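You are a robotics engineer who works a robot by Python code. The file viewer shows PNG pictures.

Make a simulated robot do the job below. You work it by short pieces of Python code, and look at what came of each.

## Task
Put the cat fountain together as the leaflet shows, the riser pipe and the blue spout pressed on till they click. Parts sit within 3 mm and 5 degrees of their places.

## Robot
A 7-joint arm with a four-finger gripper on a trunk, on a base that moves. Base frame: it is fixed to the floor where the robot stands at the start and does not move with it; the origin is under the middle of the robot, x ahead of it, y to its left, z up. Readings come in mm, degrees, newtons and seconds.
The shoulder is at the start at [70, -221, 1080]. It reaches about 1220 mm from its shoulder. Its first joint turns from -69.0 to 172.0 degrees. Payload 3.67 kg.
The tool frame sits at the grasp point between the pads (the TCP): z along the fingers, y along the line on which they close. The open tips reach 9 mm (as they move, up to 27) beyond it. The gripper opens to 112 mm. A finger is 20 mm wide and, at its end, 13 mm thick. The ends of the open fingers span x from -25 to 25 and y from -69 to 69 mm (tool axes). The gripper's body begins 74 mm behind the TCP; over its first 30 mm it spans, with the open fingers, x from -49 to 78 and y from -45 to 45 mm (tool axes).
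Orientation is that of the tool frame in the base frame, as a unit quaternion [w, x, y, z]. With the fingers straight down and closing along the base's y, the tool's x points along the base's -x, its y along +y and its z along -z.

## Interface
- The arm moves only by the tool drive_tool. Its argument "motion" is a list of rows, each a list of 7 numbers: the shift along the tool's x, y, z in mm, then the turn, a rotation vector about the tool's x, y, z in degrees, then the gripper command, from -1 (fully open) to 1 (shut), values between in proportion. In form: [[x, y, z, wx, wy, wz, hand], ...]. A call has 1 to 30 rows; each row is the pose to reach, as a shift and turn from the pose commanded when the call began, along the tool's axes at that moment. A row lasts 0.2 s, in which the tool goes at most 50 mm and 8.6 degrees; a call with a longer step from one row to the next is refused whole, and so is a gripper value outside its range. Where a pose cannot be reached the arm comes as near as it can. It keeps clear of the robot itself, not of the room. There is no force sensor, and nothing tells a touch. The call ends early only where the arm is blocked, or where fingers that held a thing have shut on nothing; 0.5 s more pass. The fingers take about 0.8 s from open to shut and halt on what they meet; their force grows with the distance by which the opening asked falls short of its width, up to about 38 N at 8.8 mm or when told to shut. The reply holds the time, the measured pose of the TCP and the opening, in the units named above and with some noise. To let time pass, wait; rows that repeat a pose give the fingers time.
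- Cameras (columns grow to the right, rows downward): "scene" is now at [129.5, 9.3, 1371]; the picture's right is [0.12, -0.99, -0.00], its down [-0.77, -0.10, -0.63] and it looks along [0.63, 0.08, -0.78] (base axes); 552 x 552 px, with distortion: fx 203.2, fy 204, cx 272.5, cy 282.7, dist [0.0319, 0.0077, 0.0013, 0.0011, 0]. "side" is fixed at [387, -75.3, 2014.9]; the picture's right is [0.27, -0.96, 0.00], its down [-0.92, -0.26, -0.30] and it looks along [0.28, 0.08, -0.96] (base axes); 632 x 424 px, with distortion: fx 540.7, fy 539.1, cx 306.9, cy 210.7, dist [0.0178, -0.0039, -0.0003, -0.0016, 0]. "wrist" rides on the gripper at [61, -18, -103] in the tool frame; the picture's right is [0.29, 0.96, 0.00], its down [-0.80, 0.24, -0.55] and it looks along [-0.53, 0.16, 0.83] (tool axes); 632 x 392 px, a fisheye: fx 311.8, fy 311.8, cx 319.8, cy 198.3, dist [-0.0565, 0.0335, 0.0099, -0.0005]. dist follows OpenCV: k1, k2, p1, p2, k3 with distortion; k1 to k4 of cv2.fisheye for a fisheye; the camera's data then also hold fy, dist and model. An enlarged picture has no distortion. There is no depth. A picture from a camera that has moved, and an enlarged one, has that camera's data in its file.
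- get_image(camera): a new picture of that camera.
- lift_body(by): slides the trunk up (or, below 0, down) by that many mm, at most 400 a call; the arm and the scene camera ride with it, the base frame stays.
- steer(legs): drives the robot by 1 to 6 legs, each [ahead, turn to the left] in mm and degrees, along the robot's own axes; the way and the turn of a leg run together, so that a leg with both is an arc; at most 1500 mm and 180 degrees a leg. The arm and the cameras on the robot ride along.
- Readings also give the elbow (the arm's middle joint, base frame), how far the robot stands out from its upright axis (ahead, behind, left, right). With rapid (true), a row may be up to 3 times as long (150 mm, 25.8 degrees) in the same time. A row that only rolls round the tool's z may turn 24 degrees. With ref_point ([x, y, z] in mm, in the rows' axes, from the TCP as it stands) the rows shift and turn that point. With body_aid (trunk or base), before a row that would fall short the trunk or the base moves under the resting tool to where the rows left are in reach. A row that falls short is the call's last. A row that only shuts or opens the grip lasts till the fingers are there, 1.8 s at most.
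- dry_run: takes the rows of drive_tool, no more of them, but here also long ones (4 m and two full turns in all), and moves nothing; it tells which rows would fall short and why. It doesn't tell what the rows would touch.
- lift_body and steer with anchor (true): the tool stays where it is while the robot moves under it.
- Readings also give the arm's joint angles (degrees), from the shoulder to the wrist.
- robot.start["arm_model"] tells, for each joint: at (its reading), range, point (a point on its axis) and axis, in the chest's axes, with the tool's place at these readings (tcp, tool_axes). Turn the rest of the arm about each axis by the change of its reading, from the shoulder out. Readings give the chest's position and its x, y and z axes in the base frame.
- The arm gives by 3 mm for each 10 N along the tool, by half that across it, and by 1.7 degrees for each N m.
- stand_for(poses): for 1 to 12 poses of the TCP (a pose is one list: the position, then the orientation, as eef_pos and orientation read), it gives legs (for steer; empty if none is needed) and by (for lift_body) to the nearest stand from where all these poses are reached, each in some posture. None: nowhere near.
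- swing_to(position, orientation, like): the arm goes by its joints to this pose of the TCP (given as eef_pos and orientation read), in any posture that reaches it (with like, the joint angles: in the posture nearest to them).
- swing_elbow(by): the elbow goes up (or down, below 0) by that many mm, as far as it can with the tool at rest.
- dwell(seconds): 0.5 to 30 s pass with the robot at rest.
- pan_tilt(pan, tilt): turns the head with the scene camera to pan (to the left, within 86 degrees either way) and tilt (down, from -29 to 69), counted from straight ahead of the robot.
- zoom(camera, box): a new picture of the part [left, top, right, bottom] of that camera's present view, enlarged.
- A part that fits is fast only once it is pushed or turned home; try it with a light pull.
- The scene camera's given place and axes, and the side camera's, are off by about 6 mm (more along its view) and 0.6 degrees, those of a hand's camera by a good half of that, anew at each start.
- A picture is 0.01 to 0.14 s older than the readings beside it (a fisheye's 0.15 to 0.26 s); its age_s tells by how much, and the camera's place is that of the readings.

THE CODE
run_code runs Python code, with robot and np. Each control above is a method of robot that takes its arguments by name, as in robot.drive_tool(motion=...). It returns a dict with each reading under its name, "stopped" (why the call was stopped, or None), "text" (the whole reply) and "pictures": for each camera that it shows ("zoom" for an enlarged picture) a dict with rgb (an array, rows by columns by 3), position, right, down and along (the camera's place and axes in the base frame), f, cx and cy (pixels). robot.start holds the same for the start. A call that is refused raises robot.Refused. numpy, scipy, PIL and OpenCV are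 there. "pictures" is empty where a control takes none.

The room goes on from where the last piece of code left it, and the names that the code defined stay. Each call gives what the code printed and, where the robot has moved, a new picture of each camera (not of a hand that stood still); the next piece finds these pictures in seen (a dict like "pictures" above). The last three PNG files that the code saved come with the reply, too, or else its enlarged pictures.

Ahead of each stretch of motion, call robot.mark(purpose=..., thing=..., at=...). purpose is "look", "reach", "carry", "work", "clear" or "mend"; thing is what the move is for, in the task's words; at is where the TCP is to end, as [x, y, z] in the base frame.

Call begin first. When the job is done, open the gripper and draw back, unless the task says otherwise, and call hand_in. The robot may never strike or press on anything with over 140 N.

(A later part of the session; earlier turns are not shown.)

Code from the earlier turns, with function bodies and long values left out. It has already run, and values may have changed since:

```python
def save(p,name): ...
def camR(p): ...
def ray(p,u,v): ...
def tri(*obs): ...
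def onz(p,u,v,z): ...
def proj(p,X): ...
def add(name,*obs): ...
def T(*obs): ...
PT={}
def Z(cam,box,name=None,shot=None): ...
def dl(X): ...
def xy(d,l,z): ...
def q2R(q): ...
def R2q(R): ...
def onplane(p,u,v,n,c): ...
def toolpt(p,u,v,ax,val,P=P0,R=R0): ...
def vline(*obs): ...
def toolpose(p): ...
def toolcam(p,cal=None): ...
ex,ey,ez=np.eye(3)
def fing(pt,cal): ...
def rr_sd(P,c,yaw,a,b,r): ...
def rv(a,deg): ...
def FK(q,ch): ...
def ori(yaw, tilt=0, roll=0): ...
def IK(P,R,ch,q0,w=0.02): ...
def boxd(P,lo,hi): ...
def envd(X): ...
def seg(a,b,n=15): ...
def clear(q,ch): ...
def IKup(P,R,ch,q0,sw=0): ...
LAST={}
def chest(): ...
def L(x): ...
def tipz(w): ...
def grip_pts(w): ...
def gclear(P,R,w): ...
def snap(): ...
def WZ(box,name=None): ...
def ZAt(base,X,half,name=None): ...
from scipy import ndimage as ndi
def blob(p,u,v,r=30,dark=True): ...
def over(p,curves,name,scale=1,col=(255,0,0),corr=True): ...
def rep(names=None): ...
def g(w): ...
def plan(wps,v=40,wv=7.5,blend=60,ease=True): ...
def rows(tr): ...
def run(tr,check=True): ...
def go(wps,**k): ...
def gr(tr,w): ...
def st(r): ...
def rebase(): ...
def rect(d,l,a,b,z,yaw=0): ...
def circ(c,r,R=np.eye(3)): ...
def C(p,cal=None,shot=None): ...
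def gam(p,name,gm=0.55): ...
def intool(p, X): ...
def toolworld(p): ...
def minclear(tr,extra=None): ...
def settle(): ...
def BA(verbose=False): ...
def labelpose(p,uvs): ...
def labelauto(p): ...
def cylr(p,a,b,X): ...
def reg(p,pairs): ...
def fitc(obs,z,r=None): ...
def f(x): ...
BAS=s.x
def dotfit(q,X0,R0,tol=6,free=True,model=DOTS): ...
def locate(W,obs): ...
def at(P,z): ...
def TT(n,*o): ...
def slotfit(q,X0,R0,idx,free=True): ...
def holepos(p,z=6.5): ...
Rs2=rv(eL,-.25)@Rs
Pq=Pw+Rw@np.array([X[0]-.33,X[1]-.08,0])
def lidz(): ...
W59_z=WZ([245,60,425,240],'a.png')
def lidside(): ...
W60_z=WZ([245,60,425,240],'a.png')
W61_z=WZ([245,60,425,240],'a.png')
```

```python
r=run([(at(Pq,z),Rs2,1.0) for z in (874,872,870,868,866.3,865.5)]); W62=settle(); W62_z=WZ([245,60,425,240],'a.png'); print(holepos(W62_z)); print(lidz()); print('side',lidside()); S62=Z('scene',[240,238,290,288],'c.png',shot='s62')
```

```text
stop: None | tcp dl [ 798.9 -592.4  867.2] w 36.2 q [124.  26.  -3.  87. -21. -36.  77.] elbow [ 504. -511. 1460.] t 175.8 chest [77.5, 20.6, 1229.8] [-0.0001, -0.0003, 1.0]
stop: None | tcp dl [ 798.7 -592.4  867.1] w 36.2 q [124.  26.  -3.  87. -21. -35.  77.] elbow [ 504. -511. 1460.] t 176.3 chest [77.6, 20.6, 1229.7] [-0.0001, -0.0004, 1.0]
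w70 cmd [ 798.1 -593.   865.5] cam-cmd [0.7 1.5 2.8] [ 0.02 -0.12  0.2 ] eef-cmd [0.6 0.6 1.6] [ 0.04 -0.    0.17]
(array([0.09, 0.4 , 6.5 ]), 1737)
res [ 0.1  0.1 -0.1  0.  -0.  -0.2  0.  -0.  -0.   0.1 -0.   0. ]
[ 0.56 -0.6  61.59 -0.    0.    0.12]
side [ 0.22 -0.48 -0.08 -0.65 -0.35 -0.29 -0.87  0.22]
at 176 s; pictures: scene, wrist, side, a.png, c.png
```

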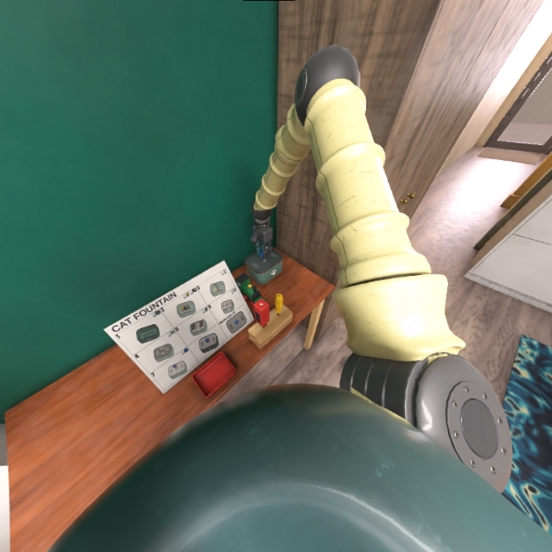

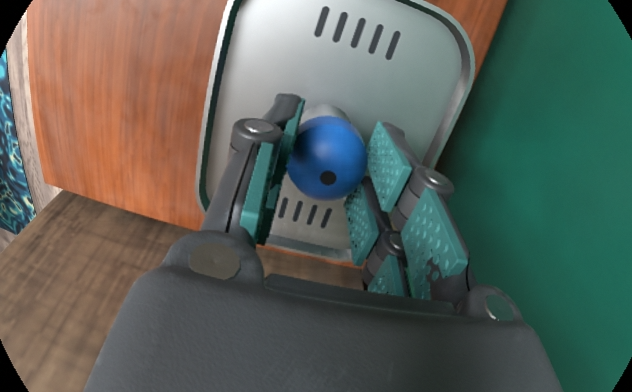

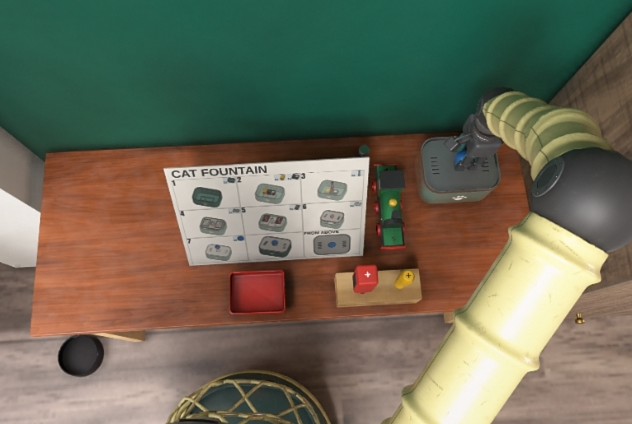

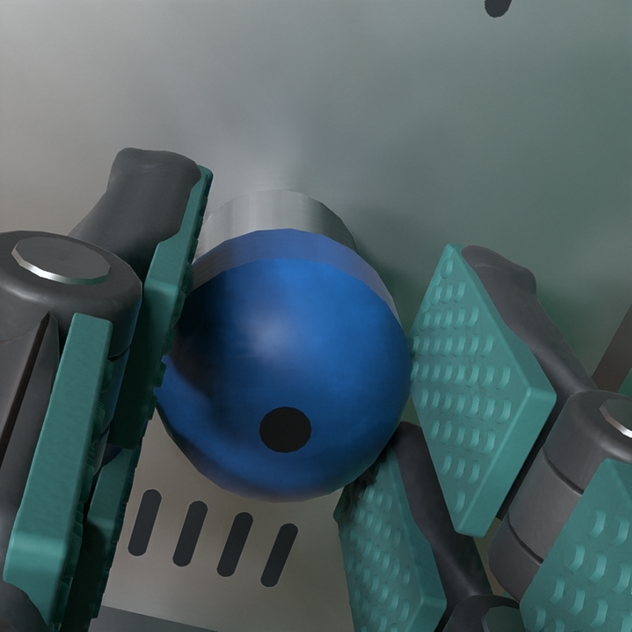

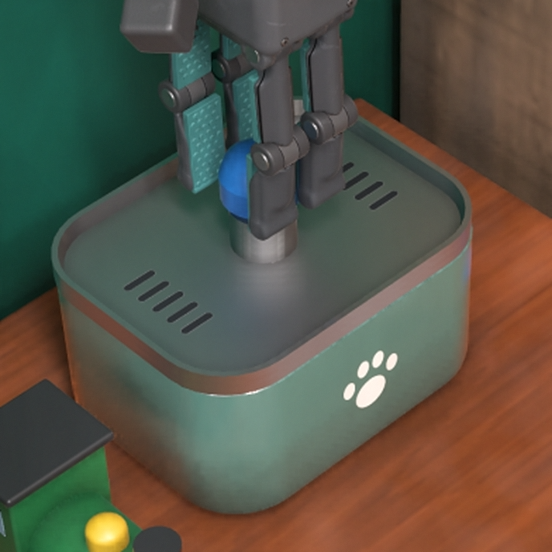

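```python
Pe=xy(670,-600,1030)
robot.mark(purpose='clear',thing='blue spout',at=L(Pe))
r=run(gr([(at(Pq,868.5),Rs2,1.0)],58))
r=go([(at(Pq,925),Rs2,64),(Pe,Rs2,112)],v=36,blend=25); W63=snap()
D63=Z('side',[414,125,510,208],'a.png'); S63=Z('scene',[238,234,292,288],'b.png',shot='s63'); D63w=Z('side',[20,110,560,345],'c.png'); print('side',lidside())
```

```text
stop: None | tcp dl [ 797.8 -593.3  867.7] w 58.9 q [124.  27.  -2.  87. -22. -36.  77.] elbow [ 498. -516. 1458.] t 177.3 chest [78.0, 20.5, 1228.3] [0.0003, -0.0006, 1.0]
stop: None | tcp dl [ 672.9 -597.3 1030.2] w 112.3 q [149.  27. -14. 106. -24. -38.  76.] elbow [ 360. -506. 1607.] t 180.1 chest [77.9, 20.7, 1228.8] [0.0003, -0.0004, 1.0]
w71 cmd [ 670. -600. 1030.] cam-cmd [ 3.6  3.  -0.3] [0.08 0.12 0.06] eef-cmd [2.9 2.7 0.2] [0.13 0.06 0.01]
side [  0.11  -0.48  -0.12  -0.64 -26.03  -5.51  -0.92   0.22]
at 180 s; pictures: scene, wrist, side, a.png, b.png, c.png
```

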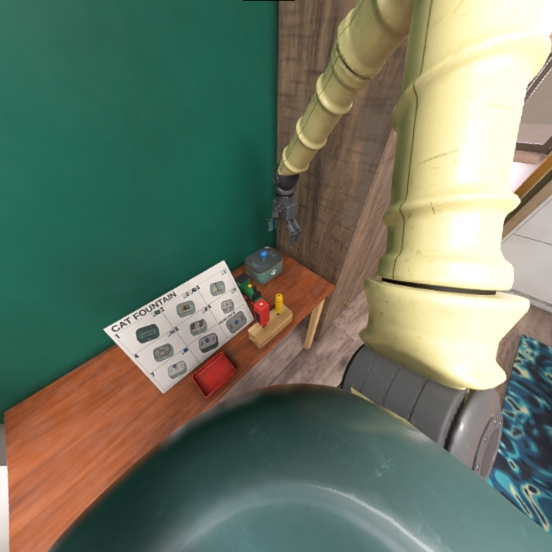

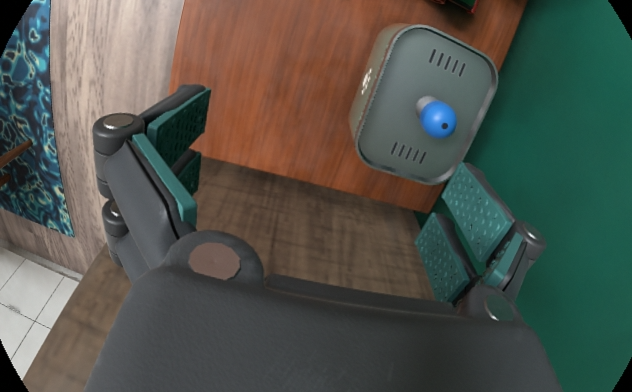

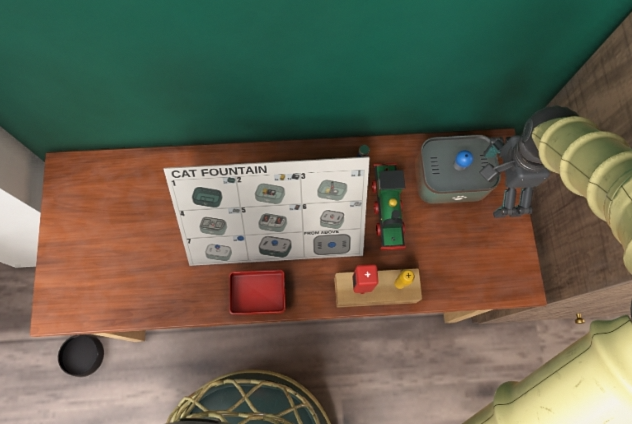

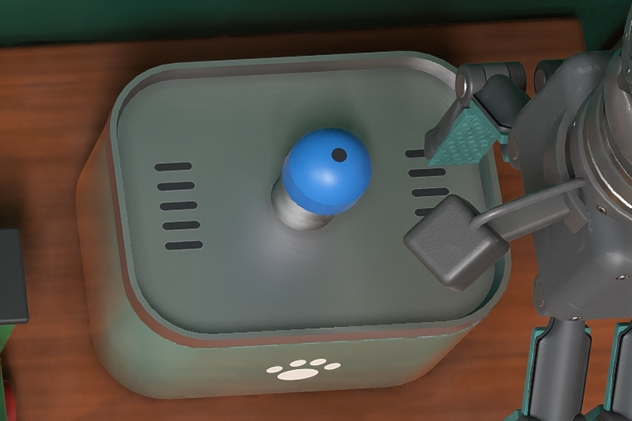

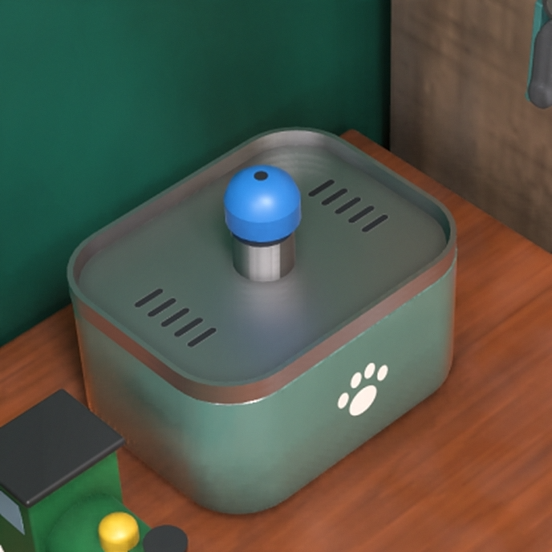

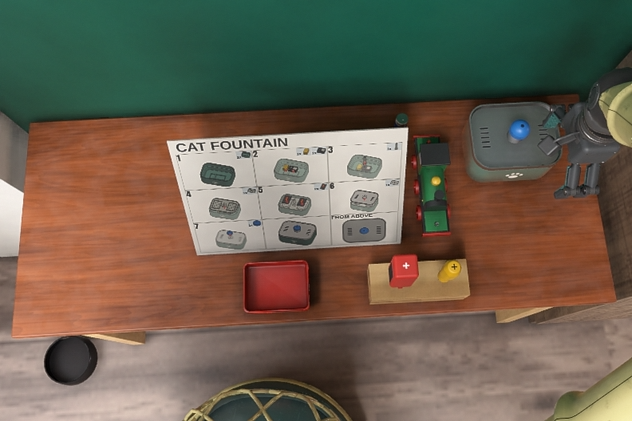

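```python
qS=reg(S63,[(PT['paw'],blob(S63,363,402,24,False))]); qD=C(D63)
print('spout',dl(tri((qS,*blob(S63,261,176,10)),(qD,*blob(D63,339,155,11)))[0]),'pipe',dl(PT['pipe4']),'basin',BAS[:3])
for d,s in [((173,167),(149,298)),((184,245),(202,337))]: print('slot',dl(tri((qS,*blob(S63,*s,18)),(qD,*blob(D63,*d,24)))[0]))
```

```text
reg [[-0.8, -0.8]]
spout [ 797.79 -592.09  862.8 ] pipe [ 798.24 -592.63  848.61] basin [ 799.56 -592.56    0.69]
slot [ 818.3  -531.67  807.71]
slot [ 778.44 -531.64  807.66]
at 180 s; pictures: none, as the robot has not moved
```

Request:
hand_in()

```text
Handed in.
```

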